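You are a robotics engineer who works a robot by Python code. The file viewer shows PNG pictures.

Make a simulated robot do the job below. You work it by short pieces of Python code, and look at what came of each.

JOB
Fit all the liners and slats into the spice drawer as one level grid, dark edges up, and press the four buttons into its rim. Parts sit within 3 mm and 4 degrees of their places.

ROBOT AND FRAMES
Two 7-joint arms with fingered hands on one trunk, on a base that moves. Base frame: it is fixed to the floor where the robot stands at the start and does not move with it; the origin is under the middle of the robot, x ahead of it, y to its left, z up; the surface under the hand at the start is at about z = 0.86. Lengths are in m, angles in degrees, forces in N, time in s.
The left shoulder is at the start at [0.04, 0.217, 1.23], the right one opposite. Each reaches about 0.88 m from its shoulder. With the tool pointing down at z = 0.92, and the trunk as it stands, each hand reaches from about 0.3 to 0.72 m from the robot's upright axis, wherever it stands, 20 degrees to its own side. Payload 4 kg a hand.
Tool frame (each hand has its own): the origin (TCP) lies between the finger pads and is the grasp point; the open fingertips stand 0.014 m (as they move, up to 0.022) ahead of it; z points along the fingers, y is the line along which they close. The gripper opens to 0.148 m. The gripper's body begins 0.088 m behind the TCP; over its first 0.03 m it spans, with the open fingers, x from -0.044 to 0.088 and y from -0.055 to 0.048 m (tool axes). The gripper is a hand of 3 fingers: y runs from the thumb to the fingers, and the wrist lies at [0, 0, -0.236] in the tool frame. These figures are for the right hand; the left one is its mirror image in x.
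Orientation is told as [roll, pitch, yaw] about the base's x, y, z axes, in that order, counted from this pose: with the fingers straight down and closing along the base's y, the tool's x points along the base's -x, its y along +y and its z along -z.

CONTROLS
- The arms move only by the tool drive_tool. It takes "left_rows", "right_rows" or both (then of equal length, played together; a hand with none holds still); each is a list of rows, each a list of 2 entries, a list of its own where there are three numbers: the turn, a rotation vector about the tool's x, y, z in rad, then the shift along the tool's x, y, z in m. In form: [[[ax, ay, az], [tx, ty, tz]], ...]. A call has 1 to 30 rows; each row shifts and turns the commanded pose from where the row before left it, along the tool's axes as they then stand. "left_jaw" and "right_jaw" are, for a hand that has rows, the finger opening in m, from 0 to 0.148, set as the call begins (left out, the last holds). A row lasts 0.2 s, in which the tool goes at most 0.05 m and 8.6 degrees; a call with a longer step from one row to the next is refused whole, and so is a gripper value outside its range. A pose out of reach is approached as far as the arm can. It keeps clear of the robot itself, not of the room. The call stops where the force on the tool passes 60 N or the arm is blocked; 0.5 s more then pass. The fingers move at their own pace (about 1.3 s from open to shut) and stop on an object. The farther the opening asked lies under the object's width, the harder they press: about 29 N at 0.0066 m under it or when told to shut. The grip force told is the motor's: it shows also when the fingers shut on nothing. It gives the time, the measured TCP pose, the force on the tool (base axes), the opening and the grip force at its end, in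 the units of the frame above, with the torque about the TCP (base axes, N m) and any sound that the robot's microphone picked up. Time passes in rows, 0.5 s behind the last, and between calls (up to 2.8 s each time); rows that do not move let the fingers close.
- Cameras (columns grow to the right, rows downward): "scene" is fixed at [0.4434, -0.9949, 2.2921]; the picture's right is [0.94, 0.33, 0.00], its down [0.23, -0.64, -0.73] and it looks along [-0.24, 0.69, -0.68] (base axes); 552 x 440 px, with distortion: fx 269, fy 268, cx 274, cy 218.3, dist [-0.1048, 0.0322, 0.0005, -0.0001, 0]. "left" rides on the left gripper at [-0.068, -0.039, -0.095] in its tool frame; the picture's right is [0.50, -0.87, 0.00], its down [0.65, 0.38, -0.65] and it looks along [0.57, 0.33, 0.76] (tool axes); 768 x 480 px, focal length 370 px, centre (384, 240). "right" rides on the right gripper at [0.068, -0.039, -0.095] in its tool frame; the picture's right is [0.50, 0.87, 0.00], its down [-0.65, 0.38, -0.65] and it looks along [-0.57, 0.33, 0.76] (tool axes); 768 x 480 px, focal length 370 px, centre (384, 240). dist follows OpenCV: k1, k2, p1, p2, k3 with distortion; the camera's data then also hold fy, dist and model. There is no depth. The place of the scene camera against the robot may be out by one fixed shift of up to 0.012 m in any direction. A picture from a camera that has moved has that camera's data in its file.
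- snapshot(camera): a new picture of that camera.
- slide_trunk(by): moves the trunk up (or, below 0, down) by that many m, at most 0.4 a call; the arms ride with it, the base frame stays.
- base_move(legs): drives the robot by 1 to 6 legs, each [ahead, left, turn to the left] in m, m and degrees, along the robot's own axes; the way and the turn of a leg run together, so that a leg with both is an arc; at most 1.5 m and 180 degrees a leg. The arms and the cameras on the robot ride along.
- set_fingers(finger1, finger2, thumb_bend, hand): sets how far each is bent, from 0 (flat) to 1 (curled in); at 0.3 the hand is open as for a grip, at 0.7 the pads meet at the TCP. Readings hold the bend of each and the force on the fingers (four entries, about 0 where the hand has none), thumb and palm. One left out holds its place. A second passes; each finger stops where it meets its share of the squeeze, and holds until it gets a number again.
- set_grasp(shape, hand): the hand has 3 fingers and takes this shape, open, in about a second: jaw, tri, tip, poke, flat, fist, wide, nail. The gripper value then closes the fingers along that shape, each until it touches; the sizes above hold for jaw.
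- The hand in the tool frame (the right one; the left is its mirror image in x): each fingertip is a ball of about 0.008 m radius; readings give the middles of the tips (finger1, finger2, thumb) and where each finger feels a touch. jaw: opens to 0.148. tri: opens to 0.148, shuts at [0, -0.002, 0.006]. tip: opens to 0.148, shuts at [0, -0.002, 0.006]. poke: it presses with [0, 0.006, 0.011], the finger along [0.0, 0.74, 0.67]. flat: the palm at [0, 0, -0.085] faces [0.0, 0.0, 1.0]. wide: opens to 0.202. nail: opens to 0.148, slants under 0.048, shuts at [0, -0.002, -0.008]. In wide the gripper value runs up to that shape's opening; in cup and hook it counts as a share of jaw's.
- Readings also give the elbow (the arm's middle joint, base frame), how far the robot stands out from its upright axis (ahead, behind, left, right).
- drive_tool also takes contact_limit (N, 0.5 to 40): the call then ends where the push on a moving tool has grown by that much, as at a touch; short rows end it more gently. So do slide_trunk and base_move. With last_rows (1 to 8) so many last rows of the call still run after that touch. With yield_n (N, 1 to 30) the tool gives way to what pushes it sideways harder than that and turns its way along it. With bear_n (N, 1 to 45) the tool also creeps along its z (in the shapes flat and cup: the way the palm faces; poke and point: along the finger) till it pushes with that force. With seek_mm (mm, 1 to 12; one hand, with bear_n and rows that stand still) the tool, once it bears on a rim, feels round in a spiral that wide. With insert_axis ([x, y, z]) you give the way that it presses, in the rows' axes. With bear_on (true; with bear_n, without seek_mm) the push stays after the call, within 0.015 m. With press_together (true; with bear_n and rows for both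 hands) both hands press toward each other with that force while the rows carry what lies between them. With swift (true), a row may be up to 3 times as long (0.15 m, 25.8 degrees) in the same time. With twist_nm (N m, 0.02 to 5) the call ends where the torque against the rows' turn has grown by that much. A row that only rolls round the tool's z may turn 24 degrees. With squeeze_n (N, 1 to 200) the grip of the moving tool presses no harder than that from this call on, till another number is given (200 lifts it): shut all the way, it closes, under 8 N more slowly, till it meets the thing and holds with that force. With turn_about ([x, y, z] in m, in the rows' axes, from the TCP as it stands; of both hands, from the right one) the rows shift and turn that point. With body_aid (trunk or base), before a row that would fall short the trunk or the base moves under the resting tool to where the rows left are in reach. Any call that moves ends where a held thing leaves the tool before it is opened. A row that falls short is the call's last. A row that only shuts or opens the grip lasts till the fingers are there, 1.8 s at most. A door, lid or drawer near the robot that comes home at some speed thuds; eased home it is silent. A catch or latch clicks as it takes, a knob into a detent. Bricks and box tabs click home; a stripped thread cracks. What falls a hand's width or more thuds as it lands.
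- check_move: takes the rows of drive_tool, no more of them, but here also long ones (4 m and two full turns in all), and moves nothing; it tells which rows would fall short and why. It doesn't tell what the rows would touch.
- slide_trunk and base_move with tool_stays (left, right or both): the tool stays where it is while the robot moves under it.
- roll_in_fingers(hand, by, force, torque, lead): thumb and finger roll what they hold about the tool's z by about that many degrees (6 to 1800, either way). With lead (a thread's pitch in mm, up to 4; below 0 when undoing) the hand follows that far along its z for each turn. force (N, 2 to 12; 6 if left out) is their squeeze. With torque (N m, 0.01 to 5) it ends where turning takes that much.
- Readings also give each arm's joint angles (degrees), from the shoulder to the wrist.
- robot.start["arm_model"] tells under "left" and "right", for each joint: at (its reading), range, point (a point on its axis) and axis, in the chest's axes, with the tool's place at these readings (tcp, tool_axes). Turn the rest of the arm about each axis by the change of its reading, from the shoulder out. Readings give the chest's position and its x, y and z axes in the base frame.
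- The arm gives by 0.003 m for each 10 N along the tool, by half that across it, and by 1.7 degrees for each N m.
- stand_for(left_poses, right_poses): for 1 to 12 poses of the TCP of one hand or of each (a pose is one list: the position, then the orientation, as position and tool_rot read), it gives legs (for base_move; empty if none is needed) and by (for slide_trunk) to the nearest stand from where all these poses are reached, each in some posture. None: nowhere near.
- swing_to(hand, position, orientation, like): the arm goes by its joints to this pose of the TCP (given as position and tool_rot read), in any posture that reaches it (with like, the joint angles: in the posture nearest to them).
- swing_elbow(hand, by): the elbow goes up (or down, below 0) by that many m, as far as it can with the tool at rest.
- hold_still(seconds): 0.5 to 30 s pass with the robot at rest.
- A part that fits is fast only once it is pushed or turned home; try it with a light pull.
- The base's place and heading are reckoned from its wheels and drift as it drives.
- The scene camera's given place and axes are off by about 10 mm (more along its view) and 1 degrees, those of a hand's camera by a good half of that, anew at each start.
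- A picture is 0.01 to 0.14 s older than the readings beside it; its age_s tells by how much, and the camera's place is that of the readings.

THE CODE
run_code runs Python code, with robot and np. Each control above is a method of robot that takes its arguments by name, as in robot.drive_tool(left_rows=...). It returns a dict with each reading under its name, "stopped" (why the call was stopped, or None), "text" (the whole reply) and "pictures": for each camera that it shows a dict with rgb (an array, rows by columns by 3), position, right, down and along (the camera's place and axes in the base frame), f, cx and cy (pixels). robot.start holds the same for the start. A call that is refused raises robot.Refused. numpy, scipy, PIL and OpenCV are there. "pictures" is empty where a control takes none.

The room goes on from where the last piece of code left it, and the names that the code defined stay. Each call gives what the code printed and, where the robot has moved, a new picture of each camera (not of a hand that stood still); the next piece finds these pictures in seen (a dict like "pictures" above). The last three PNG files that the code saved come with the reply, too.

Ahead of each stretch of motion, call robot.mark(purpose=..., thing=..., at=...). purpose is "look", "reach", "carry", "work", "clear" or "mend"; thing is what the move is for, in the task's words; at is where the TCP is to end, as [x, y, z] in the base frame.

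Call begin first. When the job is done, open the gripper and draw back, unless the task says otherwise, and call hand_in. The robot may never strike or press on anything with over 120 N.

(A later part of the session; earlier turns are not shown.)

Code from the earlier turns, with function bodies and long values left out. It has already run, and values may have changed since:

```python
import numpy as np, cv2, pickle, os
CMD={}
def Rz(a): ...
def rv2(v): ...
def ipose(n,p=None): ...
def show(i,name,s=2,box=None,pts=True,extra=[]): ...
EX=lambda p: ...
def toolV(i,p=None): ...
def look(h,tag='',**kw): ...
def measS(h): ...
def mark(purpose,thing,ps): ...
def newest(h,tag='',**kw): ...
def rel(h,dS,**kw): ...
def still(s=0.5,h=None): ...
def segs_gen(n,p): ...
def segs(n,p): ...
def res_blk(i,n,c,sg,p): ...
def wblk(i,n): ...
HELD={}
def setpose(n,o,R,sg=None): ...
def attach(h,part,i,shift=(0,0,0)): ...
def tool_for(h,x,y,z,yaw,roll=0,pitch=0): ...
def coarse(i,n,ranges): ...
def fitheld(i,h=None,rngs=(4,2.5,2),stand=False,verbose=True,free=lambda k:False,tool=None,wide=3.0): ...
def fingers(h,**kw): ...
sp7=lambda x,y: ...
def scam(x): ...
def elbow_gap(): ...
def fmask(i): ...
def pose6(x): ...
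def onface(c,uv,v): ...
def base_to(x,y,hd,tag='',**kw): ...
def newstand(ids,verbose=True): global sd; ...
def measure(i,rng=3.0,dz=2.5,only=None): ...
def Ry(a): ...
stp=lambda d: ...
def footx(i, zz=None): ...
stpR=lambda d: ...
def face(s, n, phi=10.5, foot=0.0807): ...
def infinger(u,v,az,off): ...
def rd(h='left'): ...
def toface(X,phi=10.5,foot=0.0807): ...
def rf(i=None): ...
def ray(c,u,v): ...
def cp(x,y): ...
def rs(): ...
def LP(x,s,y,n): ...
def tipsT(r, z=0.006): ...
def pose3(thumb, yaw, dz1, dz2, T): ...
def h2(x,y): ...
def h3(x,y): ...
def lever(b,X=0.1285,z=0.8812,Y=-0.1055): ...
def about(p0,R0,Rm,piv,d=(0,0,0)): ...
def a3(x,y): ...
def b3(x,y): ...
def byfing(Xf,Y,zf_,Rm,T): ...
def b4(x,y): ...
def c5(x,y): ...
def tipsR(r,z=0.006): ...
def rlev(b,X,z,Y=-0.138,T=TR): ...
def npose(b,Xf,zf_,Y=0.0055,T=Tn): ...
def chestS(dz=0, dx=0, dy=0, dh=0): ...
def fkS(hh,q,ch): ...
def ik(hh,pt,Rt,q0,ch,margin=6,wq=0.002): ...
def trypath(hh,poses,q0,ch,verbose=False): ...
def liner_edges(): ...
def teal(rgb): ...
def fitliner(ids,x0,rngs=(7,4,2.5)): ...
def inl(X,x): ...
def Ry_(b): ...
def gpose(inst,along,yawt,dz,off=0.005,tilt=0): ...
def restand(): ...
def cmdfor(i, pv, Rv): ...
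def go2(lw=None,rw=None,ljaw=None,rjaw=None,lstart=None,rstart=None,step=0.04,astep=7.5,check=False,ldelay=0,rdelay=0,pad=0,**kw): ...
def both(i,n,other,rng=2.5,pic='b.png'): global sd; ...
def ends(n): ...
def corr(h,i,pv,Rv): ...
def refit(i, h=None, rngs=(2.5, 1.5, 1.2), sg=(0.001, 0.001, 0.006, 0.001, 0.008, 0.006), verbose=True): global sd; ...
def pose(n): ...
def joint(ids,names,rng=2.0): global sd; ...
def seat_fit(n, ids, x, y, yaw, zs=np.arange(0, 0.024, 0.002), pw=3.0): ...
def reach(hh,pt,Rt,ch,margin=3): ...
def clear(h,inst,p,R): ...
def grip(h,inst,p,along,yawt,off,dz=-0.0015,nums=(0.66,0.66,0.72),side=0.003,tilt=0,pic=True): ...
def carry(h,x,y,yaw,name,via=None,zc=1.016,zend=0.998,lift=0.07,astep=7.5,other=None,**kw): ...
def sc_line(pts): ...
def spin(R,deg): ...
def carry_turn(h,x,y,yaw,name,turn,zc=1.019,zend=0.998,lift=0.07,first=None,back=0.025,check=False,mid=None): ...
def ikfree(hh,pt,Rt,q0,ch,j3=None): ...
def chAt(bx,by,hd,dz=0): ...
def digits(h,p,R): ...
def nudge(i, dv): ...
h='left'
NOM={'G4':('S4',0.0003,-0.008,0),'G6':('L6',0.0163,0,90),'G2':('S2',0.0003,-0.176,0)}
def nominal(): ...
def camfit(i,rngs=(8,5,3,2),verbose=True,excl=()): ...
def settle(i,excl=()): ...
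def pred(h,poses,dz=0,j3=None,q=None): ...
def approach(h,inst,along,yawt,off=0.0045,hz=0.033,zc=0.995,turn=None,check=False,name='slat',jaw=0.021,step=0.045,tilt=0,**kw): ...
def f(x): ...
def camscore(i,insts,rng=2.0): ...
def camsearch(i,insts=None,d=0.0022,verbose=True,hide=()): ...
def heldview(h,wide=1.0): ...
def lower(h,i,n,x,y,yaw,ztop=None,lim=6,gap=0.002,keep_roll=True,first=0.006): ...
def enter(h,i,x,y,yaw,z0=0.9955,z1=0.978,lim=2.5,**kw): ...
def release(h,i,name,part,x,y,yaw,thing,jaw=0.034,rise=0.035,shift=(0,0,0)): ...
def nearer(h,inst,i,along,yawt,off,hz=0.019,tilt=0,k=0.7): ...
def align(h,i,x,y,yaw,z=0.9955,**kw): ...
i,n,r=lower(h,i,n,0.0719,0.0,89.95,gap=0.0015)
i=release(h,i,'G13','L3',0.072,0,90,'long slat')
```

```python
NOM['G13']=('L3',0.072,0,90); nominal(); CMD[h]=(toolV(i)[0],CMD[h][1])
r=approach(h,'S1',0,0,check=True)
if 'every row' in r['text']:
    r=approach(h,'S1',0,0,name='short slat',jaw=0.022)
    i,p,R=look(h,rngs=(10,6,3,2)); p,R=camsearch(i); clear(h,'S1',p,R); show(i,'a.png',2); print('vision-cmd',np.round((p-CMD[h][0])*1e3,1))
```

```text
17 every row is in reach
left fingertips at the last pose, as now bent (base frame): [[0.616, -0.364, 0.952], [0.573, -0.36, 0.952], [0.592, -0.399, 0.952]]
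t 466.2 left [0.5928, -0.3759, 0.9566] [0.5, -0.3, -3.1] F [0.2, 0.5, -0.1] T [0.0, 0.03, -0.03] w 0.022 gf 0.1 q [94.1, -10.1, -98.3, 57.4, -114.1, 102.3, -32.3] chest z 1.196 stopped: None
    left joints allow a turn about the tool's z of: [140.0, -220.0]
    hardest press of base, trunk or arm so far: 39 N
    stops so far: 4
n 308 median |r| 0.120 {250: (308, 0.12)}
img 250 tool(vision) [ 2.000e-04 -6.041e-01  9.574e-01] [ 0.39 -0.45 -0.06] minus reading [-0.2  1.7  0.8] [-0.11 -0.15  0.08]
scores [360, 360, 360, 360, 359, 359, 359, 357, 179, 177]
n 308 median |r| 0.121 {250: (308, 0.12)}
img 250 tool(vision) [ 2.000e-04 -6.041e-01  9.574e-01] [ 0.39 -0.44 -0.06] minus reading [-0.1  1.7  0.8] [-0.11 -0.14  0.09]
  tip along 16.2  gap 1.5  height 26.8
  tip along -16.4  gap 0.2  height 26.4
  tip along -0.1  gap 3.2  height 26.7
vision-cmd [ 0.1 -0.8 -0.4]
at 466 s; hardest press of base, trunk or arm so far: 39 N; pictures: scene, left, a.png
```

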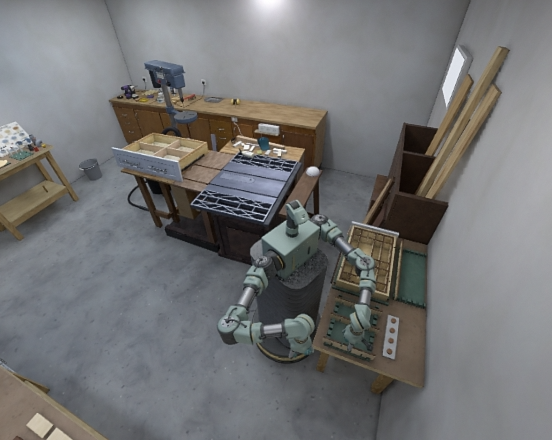

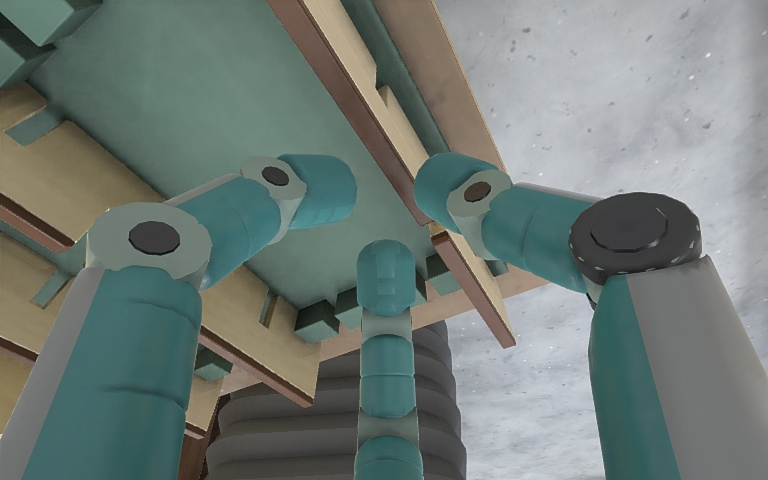

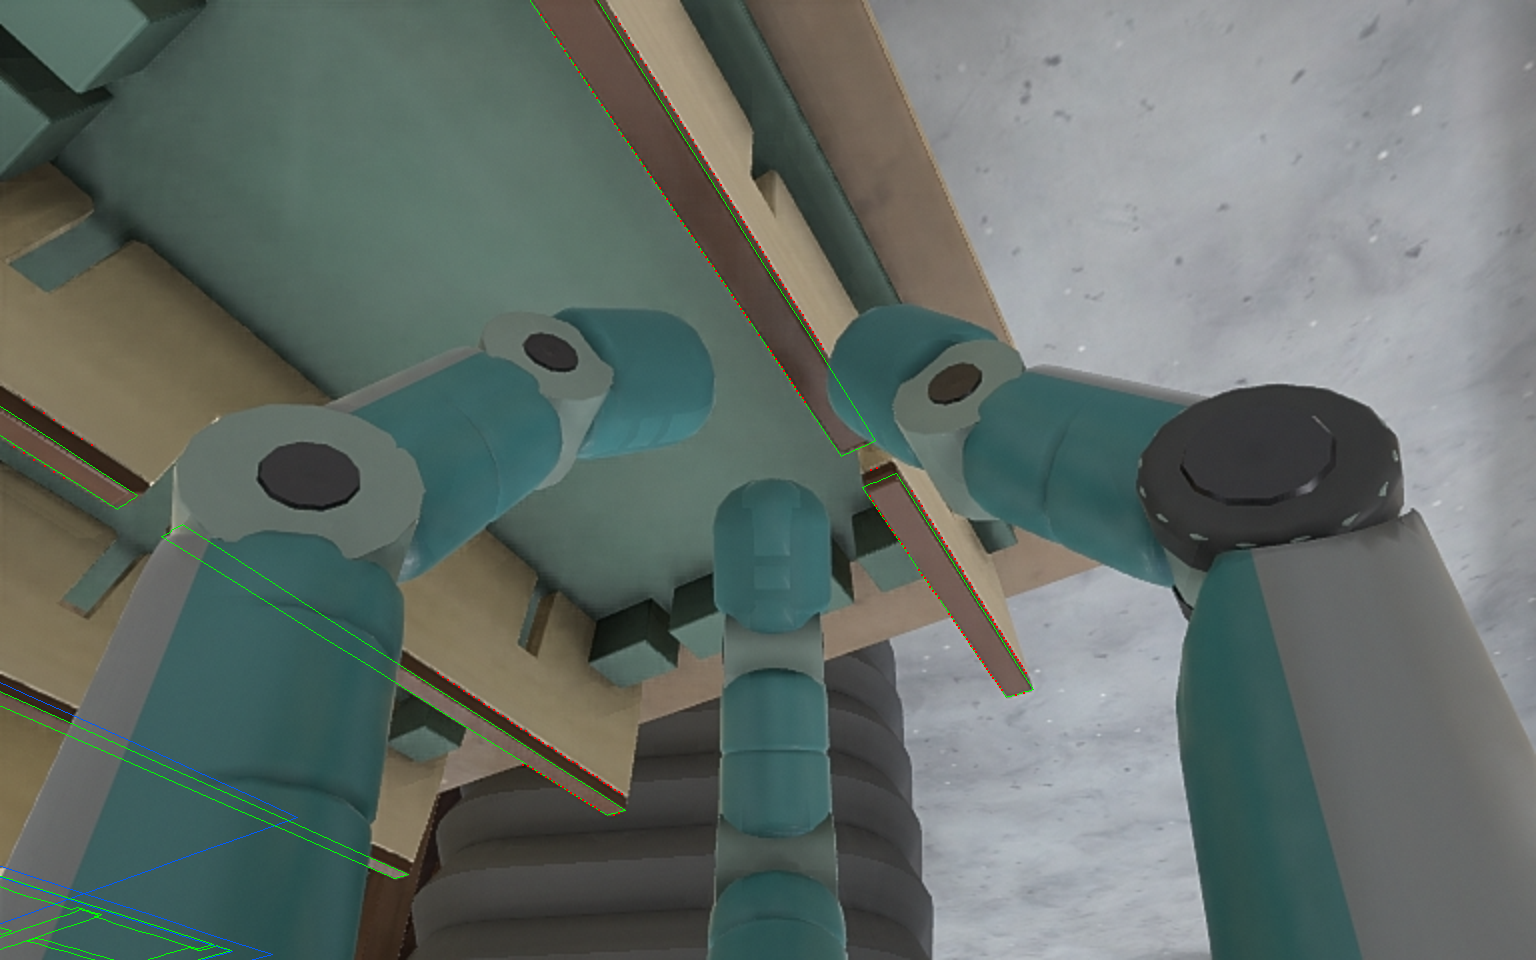

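```python
res=grip(h,'S1',p,0.0,0,0.0045,dz=-0.003,side=0.0045); print(res)
if res: i,n=res
```

```text
t 469.4 left [0.5923, -0.3799, 0.9218] [0.5, -0.3, -3.1] F [-0.5, 0.0, -0.2] T [-0.02, 0.02, 0.0] w 0.022 gf 0.0 q [90.4, -11.3, -99.5, 55.1, -115.1, 99.2, -31.8] chest z 1.196 stopped: None
    left joints allow a turn about the tool's z of: [140.0, -220.0]
    hardest press of base, trunk or arm so far: 39 N
    stops so far: 4
tips [[-0.016, 0.0097, 0.006], [0.0166, 0.0084, 0.0062], [0.0003, -0.0188, 0.0058]] w 0.022 ff [0.0, 0.0, 0.0, 0.0, 0.0, 0.1] bend [0.64, 0.64, 0.64]
t 470.4 left [0.5933, -0.3801, 0.9222] [0.4, -0.3, -3.0] F [-0.2, 0.6, -0.3] T [0.05, 0.0, -0.02] w 0.0075 gf 21.6 q [90.4, -11.2, -99.6, 55.0, -115.1, 99.3, -31.8] chest z 1.196 stopped: None
    hardest press of base, trunk or arm so far: 39 N
    stops so far: 4
   tips [[-0.0139, 0.0118, 0.0081], [0.0141, 0.0121, 0.0073], [-0.0006, -0.0058, 0.0051]] ff [11.3, 10.9, 0.0, 0.0, 21.6, 0.0] bend [0.64, 0.64, 0.7] [[-0.0139, 0.0065, 0.0065], [0.0142, 0.0063, 0.007], [0.001, -0.0019, 0.0051]]
  coarse 0.59 (array([-0.25, -0.3 ]), 0.0005) 0.62 [0.2 0.6] [ 0.0004 -0.001   0.    ]
n 336 median |r| 0.108 {251: (336, 0.11)}
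img 251 tool(vision) [ 0.0013 -0.6081  0.9219] [ 0.41 -0.45 -0.06] minus reading [ 0.2  1.8 -0.3] [ 0.01 -0.15 -0.02]
  held S1h251 at [ 6.000e-04 -6.041e-01  9.241e-01] yaw/roll/pitch [ 0.07 -4.27  0.25] sd [0.55, 0.49, 0.35, 0.1, 0.11, 0.17] in tool [ 0.0006  0.004  -0.0022] n [215, 73]
(251, 'S1h251')
at 470 s; hardest press of base, trunk or arm so far: 39 N; pictures: scene, left, a.png
```

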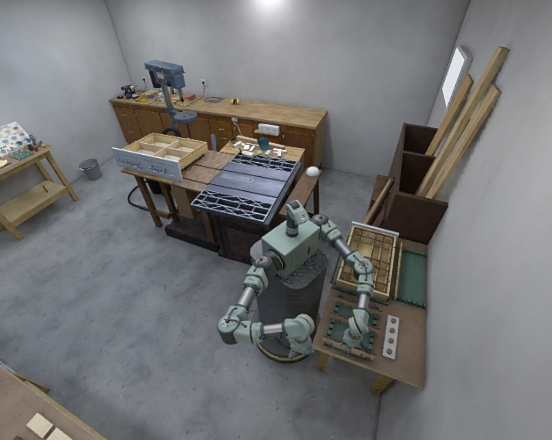

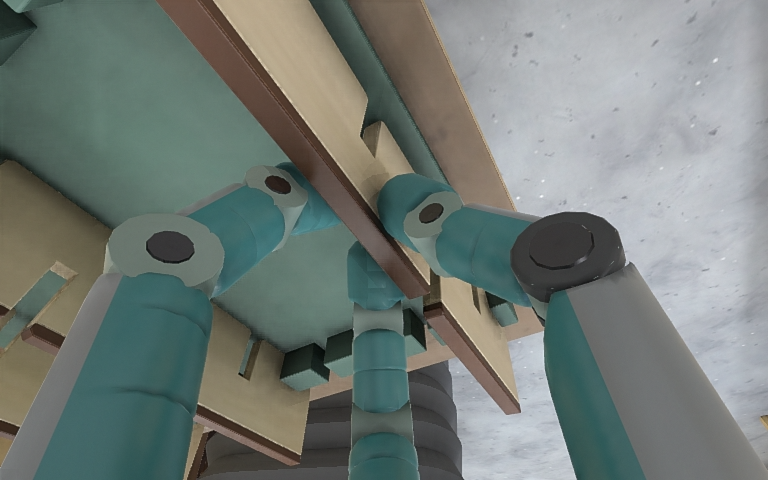

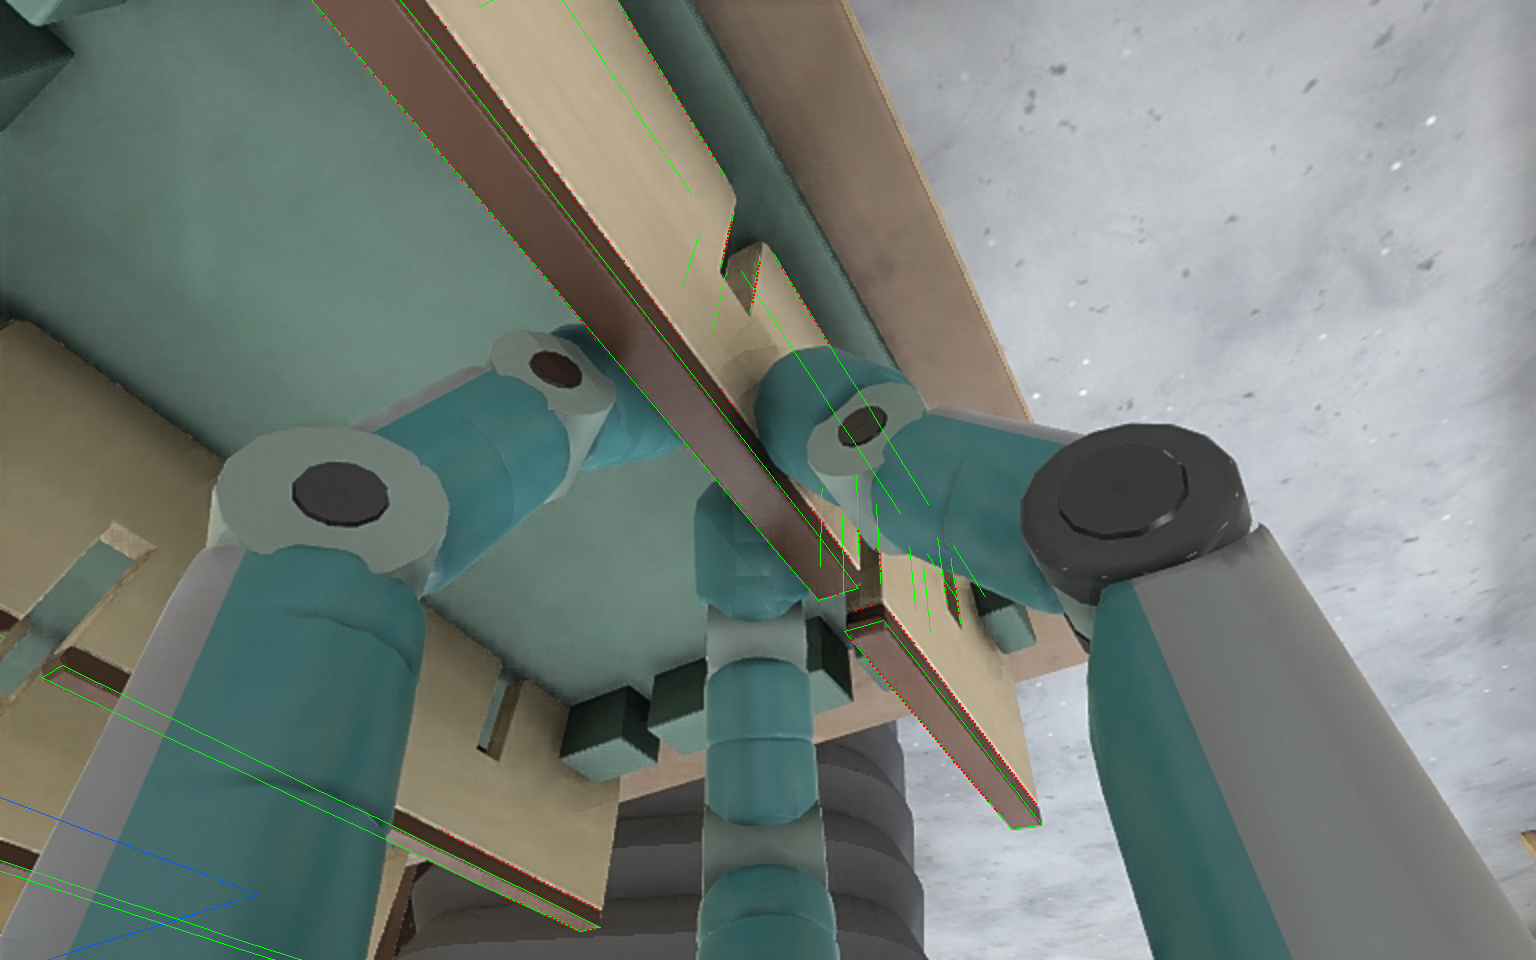

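```python
part,d,Q=HELD[h]; HELD[h]=(part,d,Q@rv2([np.radians(1.5),0,0]))
i,n=carry(h,0.0003,-0.120+0.0015,0,'short slat'); camsearch(i); n=fitheld(i,wide=1.5); ends(n); show(i,'a.png',2); print('vision-cmd',np.round((toolV(i)[0]-CMD[h][0])*1e3,1))
```

```text
t 475.5 left [0.6196, 0.1029, 0.9961] [3.2, -1.1, -3.1] F [0.0, -0.1, -0.4] T [-0.01, -0.02, -0.01] w 0.0083 gf 19.1 q [107.9, 68.0, -103.6, 132.4, -120.4, 110.7, -39.8] chest z 1.1958 stopped: None
    left joints allow a turn about the tool's z of: [140.0, -240.0]
    hardest press of base, trunk or arm so far: 39 N
    stops so far: 4
tips [[-0.0143, 0.0087, 0.0052], [0.0136, 0.009, 0.0059], [-0.0002, -0.0092, 0.0058]] w 0.0083 ff [9.2, 9.9, 0.0, 0.0, 19.2, 0.1] bend [0.65, 0.66, 0.69]
left_touch: [[-0.014, 0.003, 0.0057], [0.014, 0.0028, 0.0061], [0.0005, -0.0039, 0.0057]]
  coarse 0.34 (array([1.75, 0.2 ]), -0.001) 0.36 [-0.2  0.6] [ 0.0004 -0.002  -0.002 ]
n 1267 median |r| 0.242 {252: (1267, 0.24)}
img 252 tool(vision) [ 0.0034 -0.1245  0.9957] [ 3.32 -0.87 -0.01] minus reading [ 0.9  1.7 -0.4] [0.12 0.23 0.13]
  held S1h252 at [ 0.0032 -0.125   0.9988] yaw/roll/pitch [-0.24  3.75 -0.44] sd [0.21, 0.11, 0.21, 0.07, 0.07, 0.16] in tool [ 0.0002 -0.0003 -0.0032] n [170, 81]
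bottom ends [-0.128  -0.1205  0.9379] [ 0.1353 -0.1216  0.9399]
scores [1000, 999, 997, 954, 904, 853, 826, 540, 476, 473]
n 1036 median |r| 0.339 {252: (1036, 0.34)}
img 252 tool(vision) [ 0.0034 -0.1245  0.9956] [ 3.34 -0.87 -0.  ] minus reading [ 0.9  1.7 -0.5] [0.14 0.23 0.14]
  coarse 0.59 (array([0. , 0.1]), 0) 0.6 [0.2 0. ] [0. 0. 0.]
n 1285 median |r| 0.255 {252: (1285, 0.25)}
img 252 tool(vision) [ 0.0034 -0.1245  0.9956] [ 3.35 -0.87 -0.  ] minus reading [ 0.9  1.7 -0.5] [0.15 0.23 0.14]
  held S1h252 at [ 0.0033 -0.125   0.9988] yaw/roll/pitch [-0.24  3.79 -0.44] sd [0.21, 0.11, 0.21, 0.07, 0.07, 0.16] in tool [ 0.0001 -0.0003 -0.0033] n [170, 82]
bottom ends [-0.1279 -0.1205  0.9379] [ 0.1354 -0.1217  0.94  ]
vision-cmd [ 2.4 -2.1  0. ]
at 476 s; hardest press of base, trunk or arm so far: 39 N; pictures: scene, left, a.png
```

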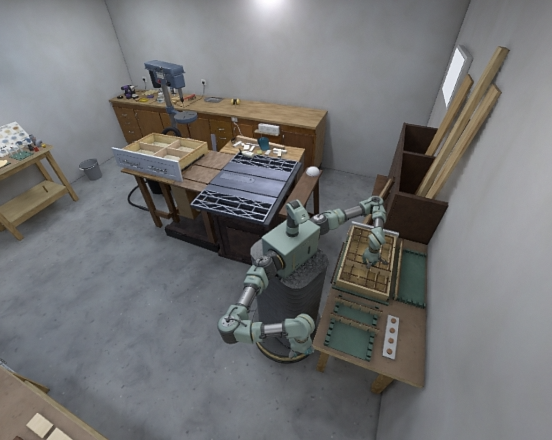

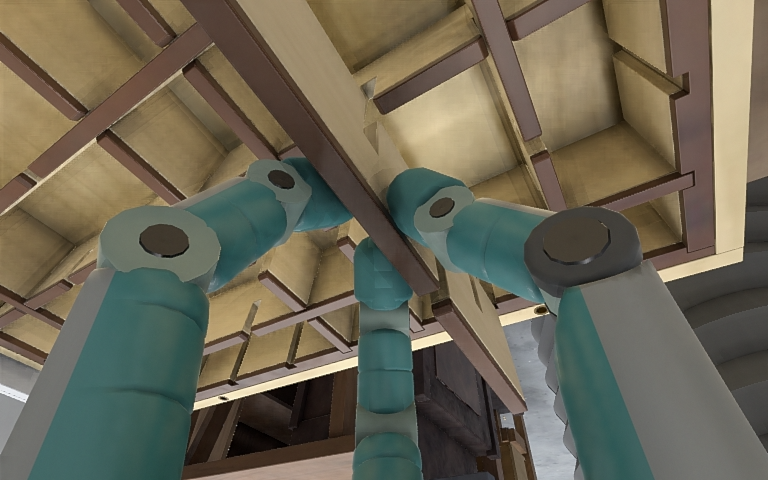

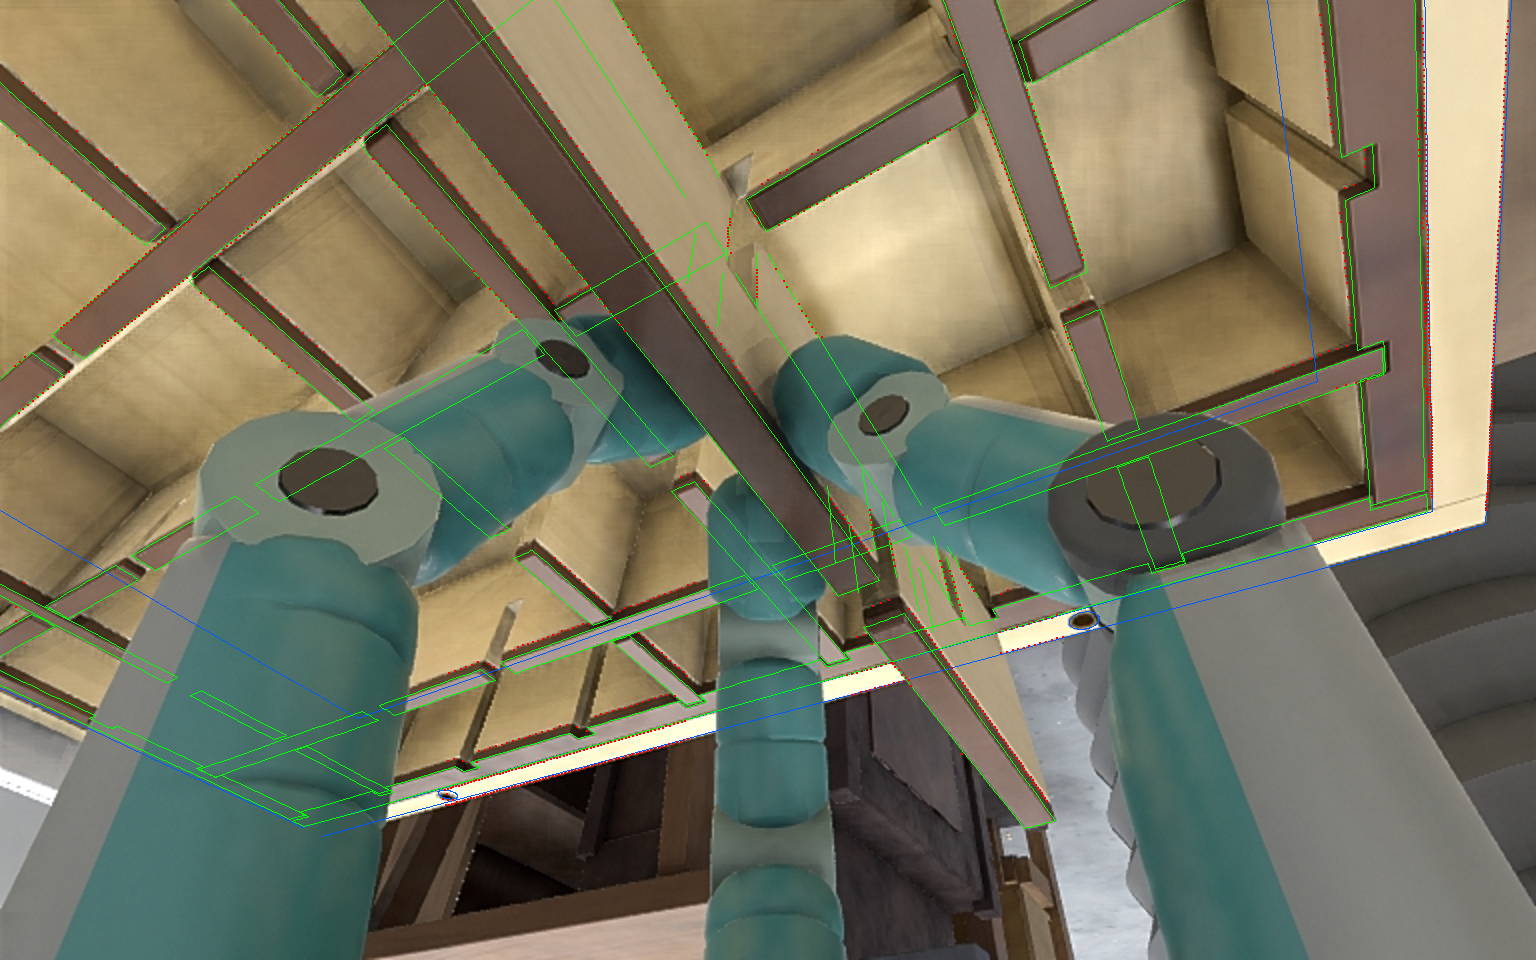

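```python
i,n=align(h,i,0.0003,-0.120-0.0008,0,z=0.9955)
```

```text
t 476.8 left [0.6139, 0.1101, 0.9926] [-0.6, -0.5, -2.7] F [-0.7, -0.4, -0.7] T [-0.01, 0.0, -0.01] w 0.0083 gf 19.1 q [106.8, 72.0, -102.3, 133.3, -118.5, 107.3, -40.5] chest z 1.1958 stopped: None
    left joints allow a turn about the tool's z of: [130.0, -220.0]
    hardest press of base, trunk or arm so far: 39 N
    stops so far: 4
  coarse 0.6 (array([0. , 0.2]), 0) 0.61 [0.2 0.3] [ 0.0004 -0.001   0.    ]
n 1218 median |r| 0.281 {253: (1218, 0.28)}
img 253 tool(vision) [-0.0013 -0.1189  0.9925] [-0.46 -0.32  0.4 ] minus reading [ 2.3  0.4 -0.1] [0.14 0.18 0.14]
  held S1h253 at [-0.0013 -0.1193  0.9959] yaw/roll/pitch [0.13 0.07 0.12] sd [0.2, 0.1, 0.21, 0.06, 0.07, 0.17] in tool [-0.0001 -0.0004 -0.0034] n [169, 79]
bottom ends [-0.1331 -0.1195  0.9362] [ 0.1303 -0.1189  0.9356]
vision-cmd [ 0.7 -0.5  0.3]
at 477 s; hardest press of base, trunk or arm so far: 39 N; pictures: scene, left, a.png
```

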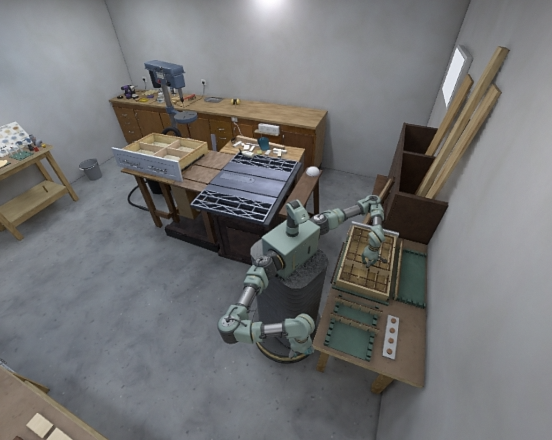

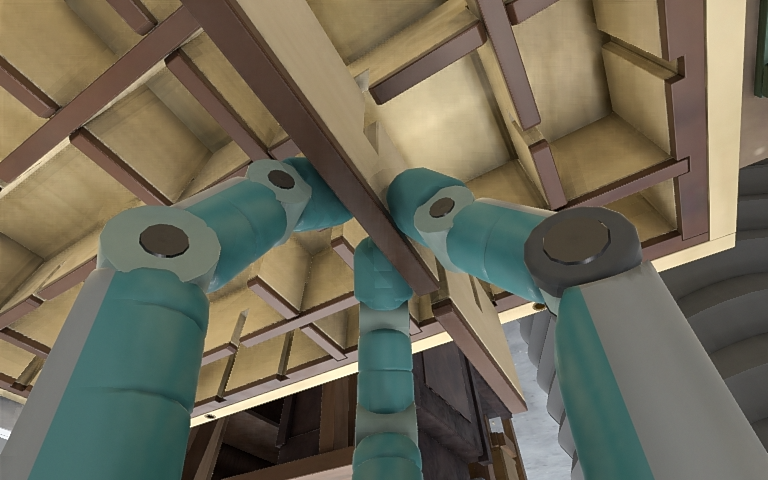

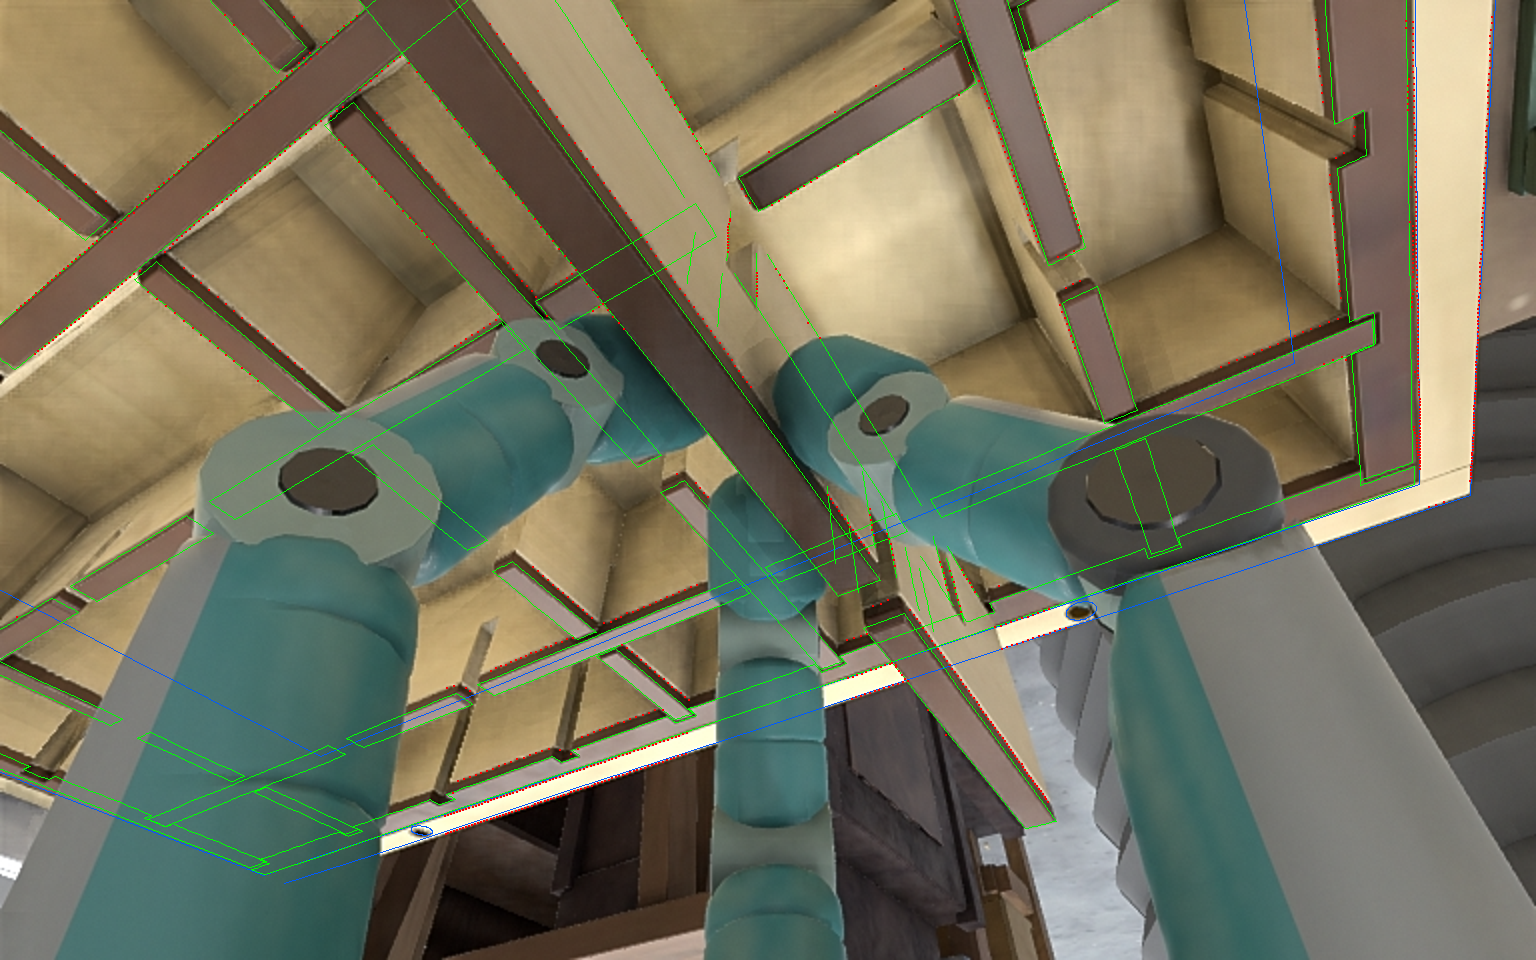

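```python
i,n,r=enter(h,i,0.0003,-0.120,0,z0=0.9945)
```

```text
t 478.8 left [0.6175, 0.1083, 0.9759] [-0.6, -0.5, -2.7] F [-0.1, 0.8, 0.0] T [0.04, 0.04, 0.02] w 0.0083 gf 18.4 q [104.1, 71.9, -103.1, 133.0, -120.1, 104.7, -39.4] chest z 1.1958 stopped: None
    left joints allow a turn about the tool's z of: [140.0, -220.0]
    hardest press of base, trunk or arm so far: 39 N
    stops so far: 4
tips [[-0.0143, 0.0087, 0.0052], [0.0136, 0.009, 0.0059], [-0.0002, -0.0092, 0.0058]] w 0.0083 ff [9.3, 9.8, 0.0, 0.0, 19.1, 0.1] bend [0.65, 0.66, 0.69]
left_touch: [[-0.0145, 0.0027, 0.0059], [0.0142, 0.0031, 0.0068], [-0.0002, -0.0052, 0.0062]]
  coarse 0.6 (array([0. , 0.1]), 0) 0.6 [ 0.  -0.3] [-0.0004  0.001   0.001 ]
n 1138 median |r| 0.372 {254: (1138, 0.37)}
img 254 tool(vision) [ 0.0012 -0.1196  0.9752] [-0.49 -0.19  0.4 ] minus reading [ 1.1  1.3 -0.7] [0.11 0.31 0.14]
  held S1h254 at [ 0.0034 -0.1205  0.98  ] yaw/roll/pitch [0.26 0.44 0.8 ] sd [0.29, 0.1, 0.24, 0.06, 0.07, 0.18] in tool [-0.0023 -0.001  -0.0047] n [159, 75]
bottom ends [-0.1291 -0.1206  0.9218] [ 0.1343 -0.1194  0.9181]
vision-cmd [ 1.6 -0.5  0.9]
at 479 s; hardest press of base, trunk or arm so far: 39 N; pictures: scene, left, a.png
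```

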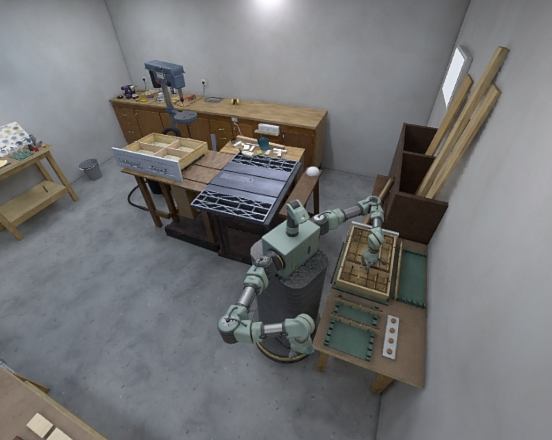

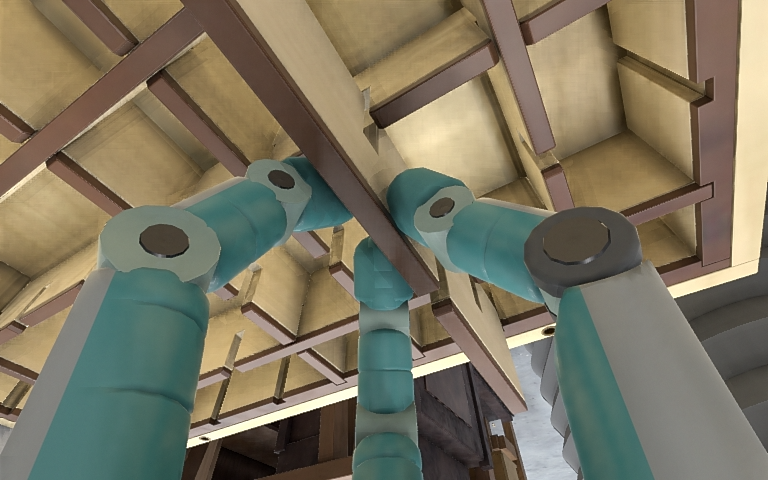

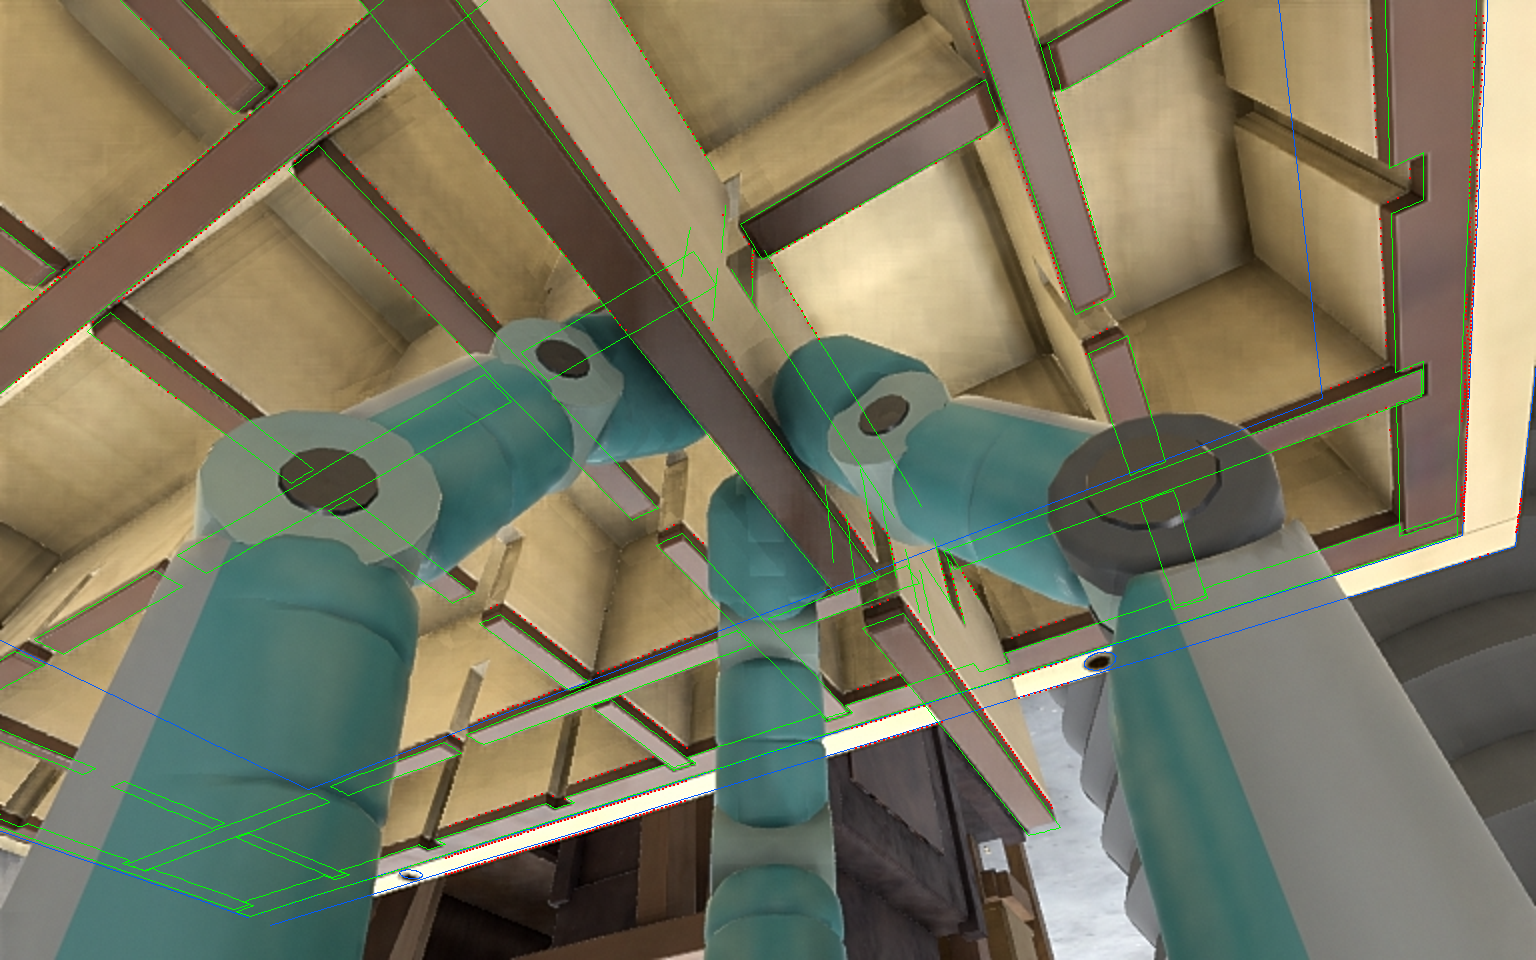

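```python
def keep(h,iprev,i):
    part=HELD[h][0]; o,Q=ipose(f'{part}h{iprev}'); p,R=toolV(iprev); HELD[h]=(part,R.T@(o-p),R.T@Q)
    n=refit(i,rngs=(1.5,1.2),sg=(.0004,.0004,.003,.0004,.004,.002)); ends(n); return n
n=keep(h,253,i)
i,n,r=lower(h,i,n,0.0002,-0.120,0)
```

```text
n 965 median |r| 0.225 {254: (965, 0.23)}
img 254 tool(vision) [ 0.0012 -0.1196  0.9751] [-0.45 -0.2   0.43] minus reading [ 1.2  1.3 -0.8] [0.15 0.3  0.17]
  held S1h254 at [ 0.0013 -0.12    0.9784] yaw/roll/pitch [0.16 0.16 0.28] in tool [-0.     -0.0004 -0.0033] n [158, 89]
bottom ends [-0.1307 -0.1202  0.9191] [ 0.1327 -0.1194  0.9178]
ztop 0.9511
t 481.2 left [0.6163, 0.1091, 0.9547] [-0.4, -0.8, -3.3] F [-0.3, -0.4, -0.9] T [0.0, 0.02, -0.02] w 0.0086 gf 9.9 q [101.0, 71.9, -103.9, 133.7, -122.7, 102.0, -37.8] chest z 1.1958 stopped: stopped in row 9 (left hand): the force on the tool changed by as much as was asked; the commanded pose now lies on the row's line, as far along as the tool got
    left joints allow a turn about the tool's z of: [140.0, -220.0]
    hardest press of base, trunk or arm so far: 39 N
    stops so far: 4
    stopped in row 9 (left hand): the force on the tool changed by as much as was asked; the commanded pose now lies on the row's line, as far along as the tool got
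tips [[-0.0143, 0.0087, 0.0052], [0.0136, 0.009, 0.0059], [0.0002, -0.0096, 0.0051]] w 0.0086 ff [5.3, 5.2, 0.0, 0.1, 10.1, 0.1] bend [0.65, 0.65, 0.68]
left_touch: [[-0.0142, 0.0032, 0.0057], [0.0142, 0.0035, 0.0059], [0.0, -0.0047, 0.0044]]
  coarse 0.56 (array([1. , 0.2]), 0) 0.56 [0.  0.3] [0. 0. 0.]
n 932 median |r| 0.233 {255: (932, 0.23)}
img 255 tool(vision) [-7.000e-04 -1.191e-01  9.548e-01] [-0.14 -0.72 -0.17] minus reading [0.4 1.1 0.1] [0.26 0.08 0.17]
  held S1h255 at [-6.000e-04 -1.198e-01  9.589e-01] yaw/roll/pitch [ 0.09 -0.18 -0.79] sd [0.25, 0.1, 0.22, 0.08, 0.08, 0.22] in tool [-0.0001 -0.0007 -0.0041] n [138, 59]
bottom ends [-0.1315 -0.1202  0.8971] [ 0.1318 -0.1198  0.9007]
vision-cmd [0.8 0.1 7.8]
at 481 s; hardest press of base, trunk or arm so far: 39 N; pictures: scene, left, a.png
```

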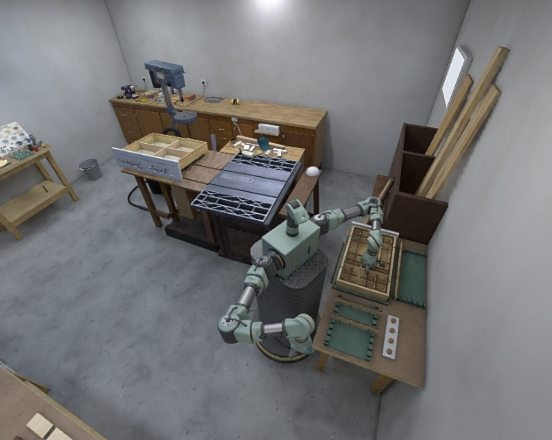

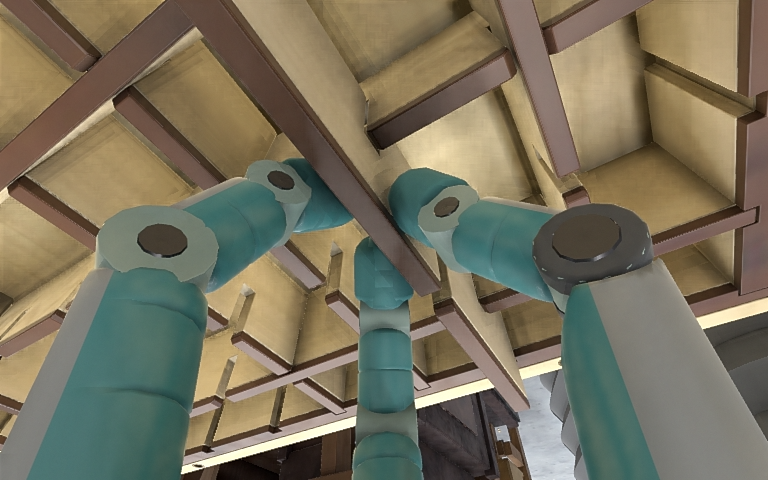

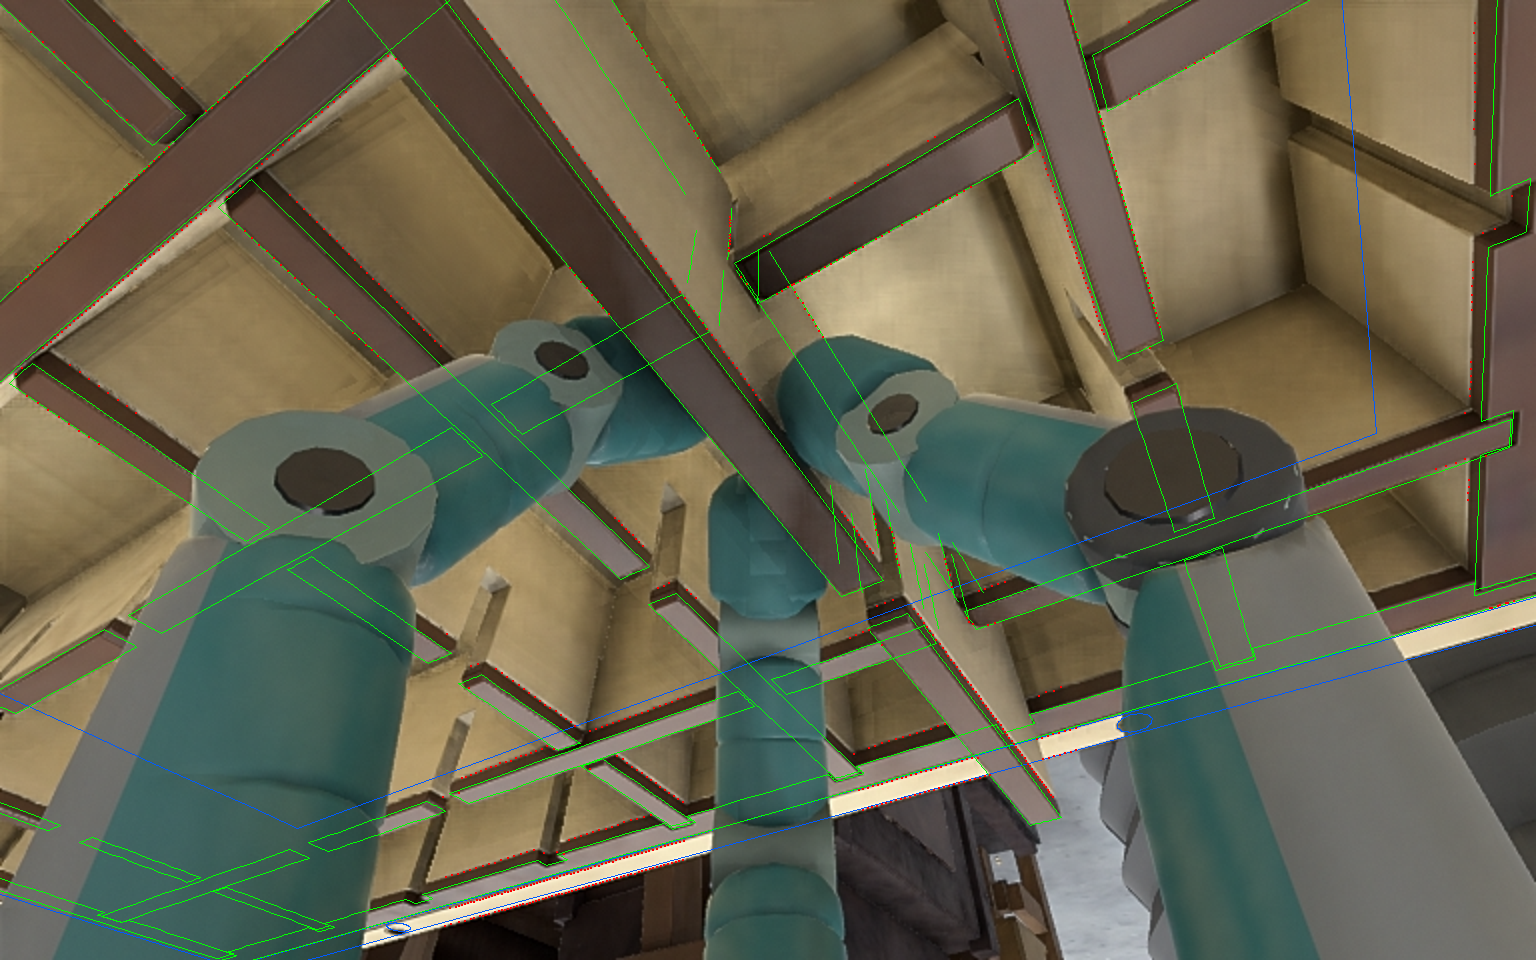

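```python
CMD[h]=toolV(i)
i,n,r=lower(h,i,n,0.0004,-0.120,0,first=0.0005,lim=9)
```

```text
ztop 0.9517
t 482.4 left [0.618, 0.1074, 0.9497] [-0.6, -0.3, -3.2] F [-1.5, -3.2, 2.7] T [-0.02, 0.02, -0.02] w 0.0074 gf 19.7 q [99.9, 71.8, -104.0, 132.8, -122.5, 100.9, -38.0] chest z 1.1954 stopped: None
    left joints allow a turn about the tool's z of: [140.0, -220.0]
    hardest press of base, trunk or arm so far: 39 N
    stops so far: 4
tips [[-0.0126, 0.0125, 0.0071], [0.0141, 0.0105, 0.0072], [0.0, -0.0063, 0.0061]] w 0.0074 ff [9.2, 9.1, 0.0, 0.0, 21.5, 0.0] bend [0.64, 0.64, 0.7]
left_touch: [[-0.0138, 0.0059, 0.0074], [0.0124, 0.0064, 0.0071], [0.0003, -0.0026, 0.0059]]
  coarse 0.25 (array([-1. ,  0.6]), 0.001) 0.36 [0. 0.] [0.0004 0.001  0.002 ]
n 966 median |r| 0.209 {256: (966, 0.21)}
img 256 tool(vision) [ 4.000e-04 -1.215e-01  9.490e-01] [-0.13 -0.39 -0.4 ] minus reading [-0.2  0.3 -0.7] [ 0.47 -0.09 -0.16]
  held S1h256 at [ 2.000e-04 -1.186e-01  9.522e-01] yaw/roll/pitch [ 0.01 -1.25  0.37] sd [0.28, 0.1, 0.22, 0.11, 0.08, 0.25] in tool [ 0.0002  0.0029 -0.0032] n [145, 47]
bottom ends [-0.1318 -0.1199  0.8931] [ 0.1315 -0.1199  0.8914]
vision-cmd [ 0.1 -2.2  1.4]
at 482 s; hardest press of base, trunk or arm so far: 39 N; pictures: scene, left, a.png
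```

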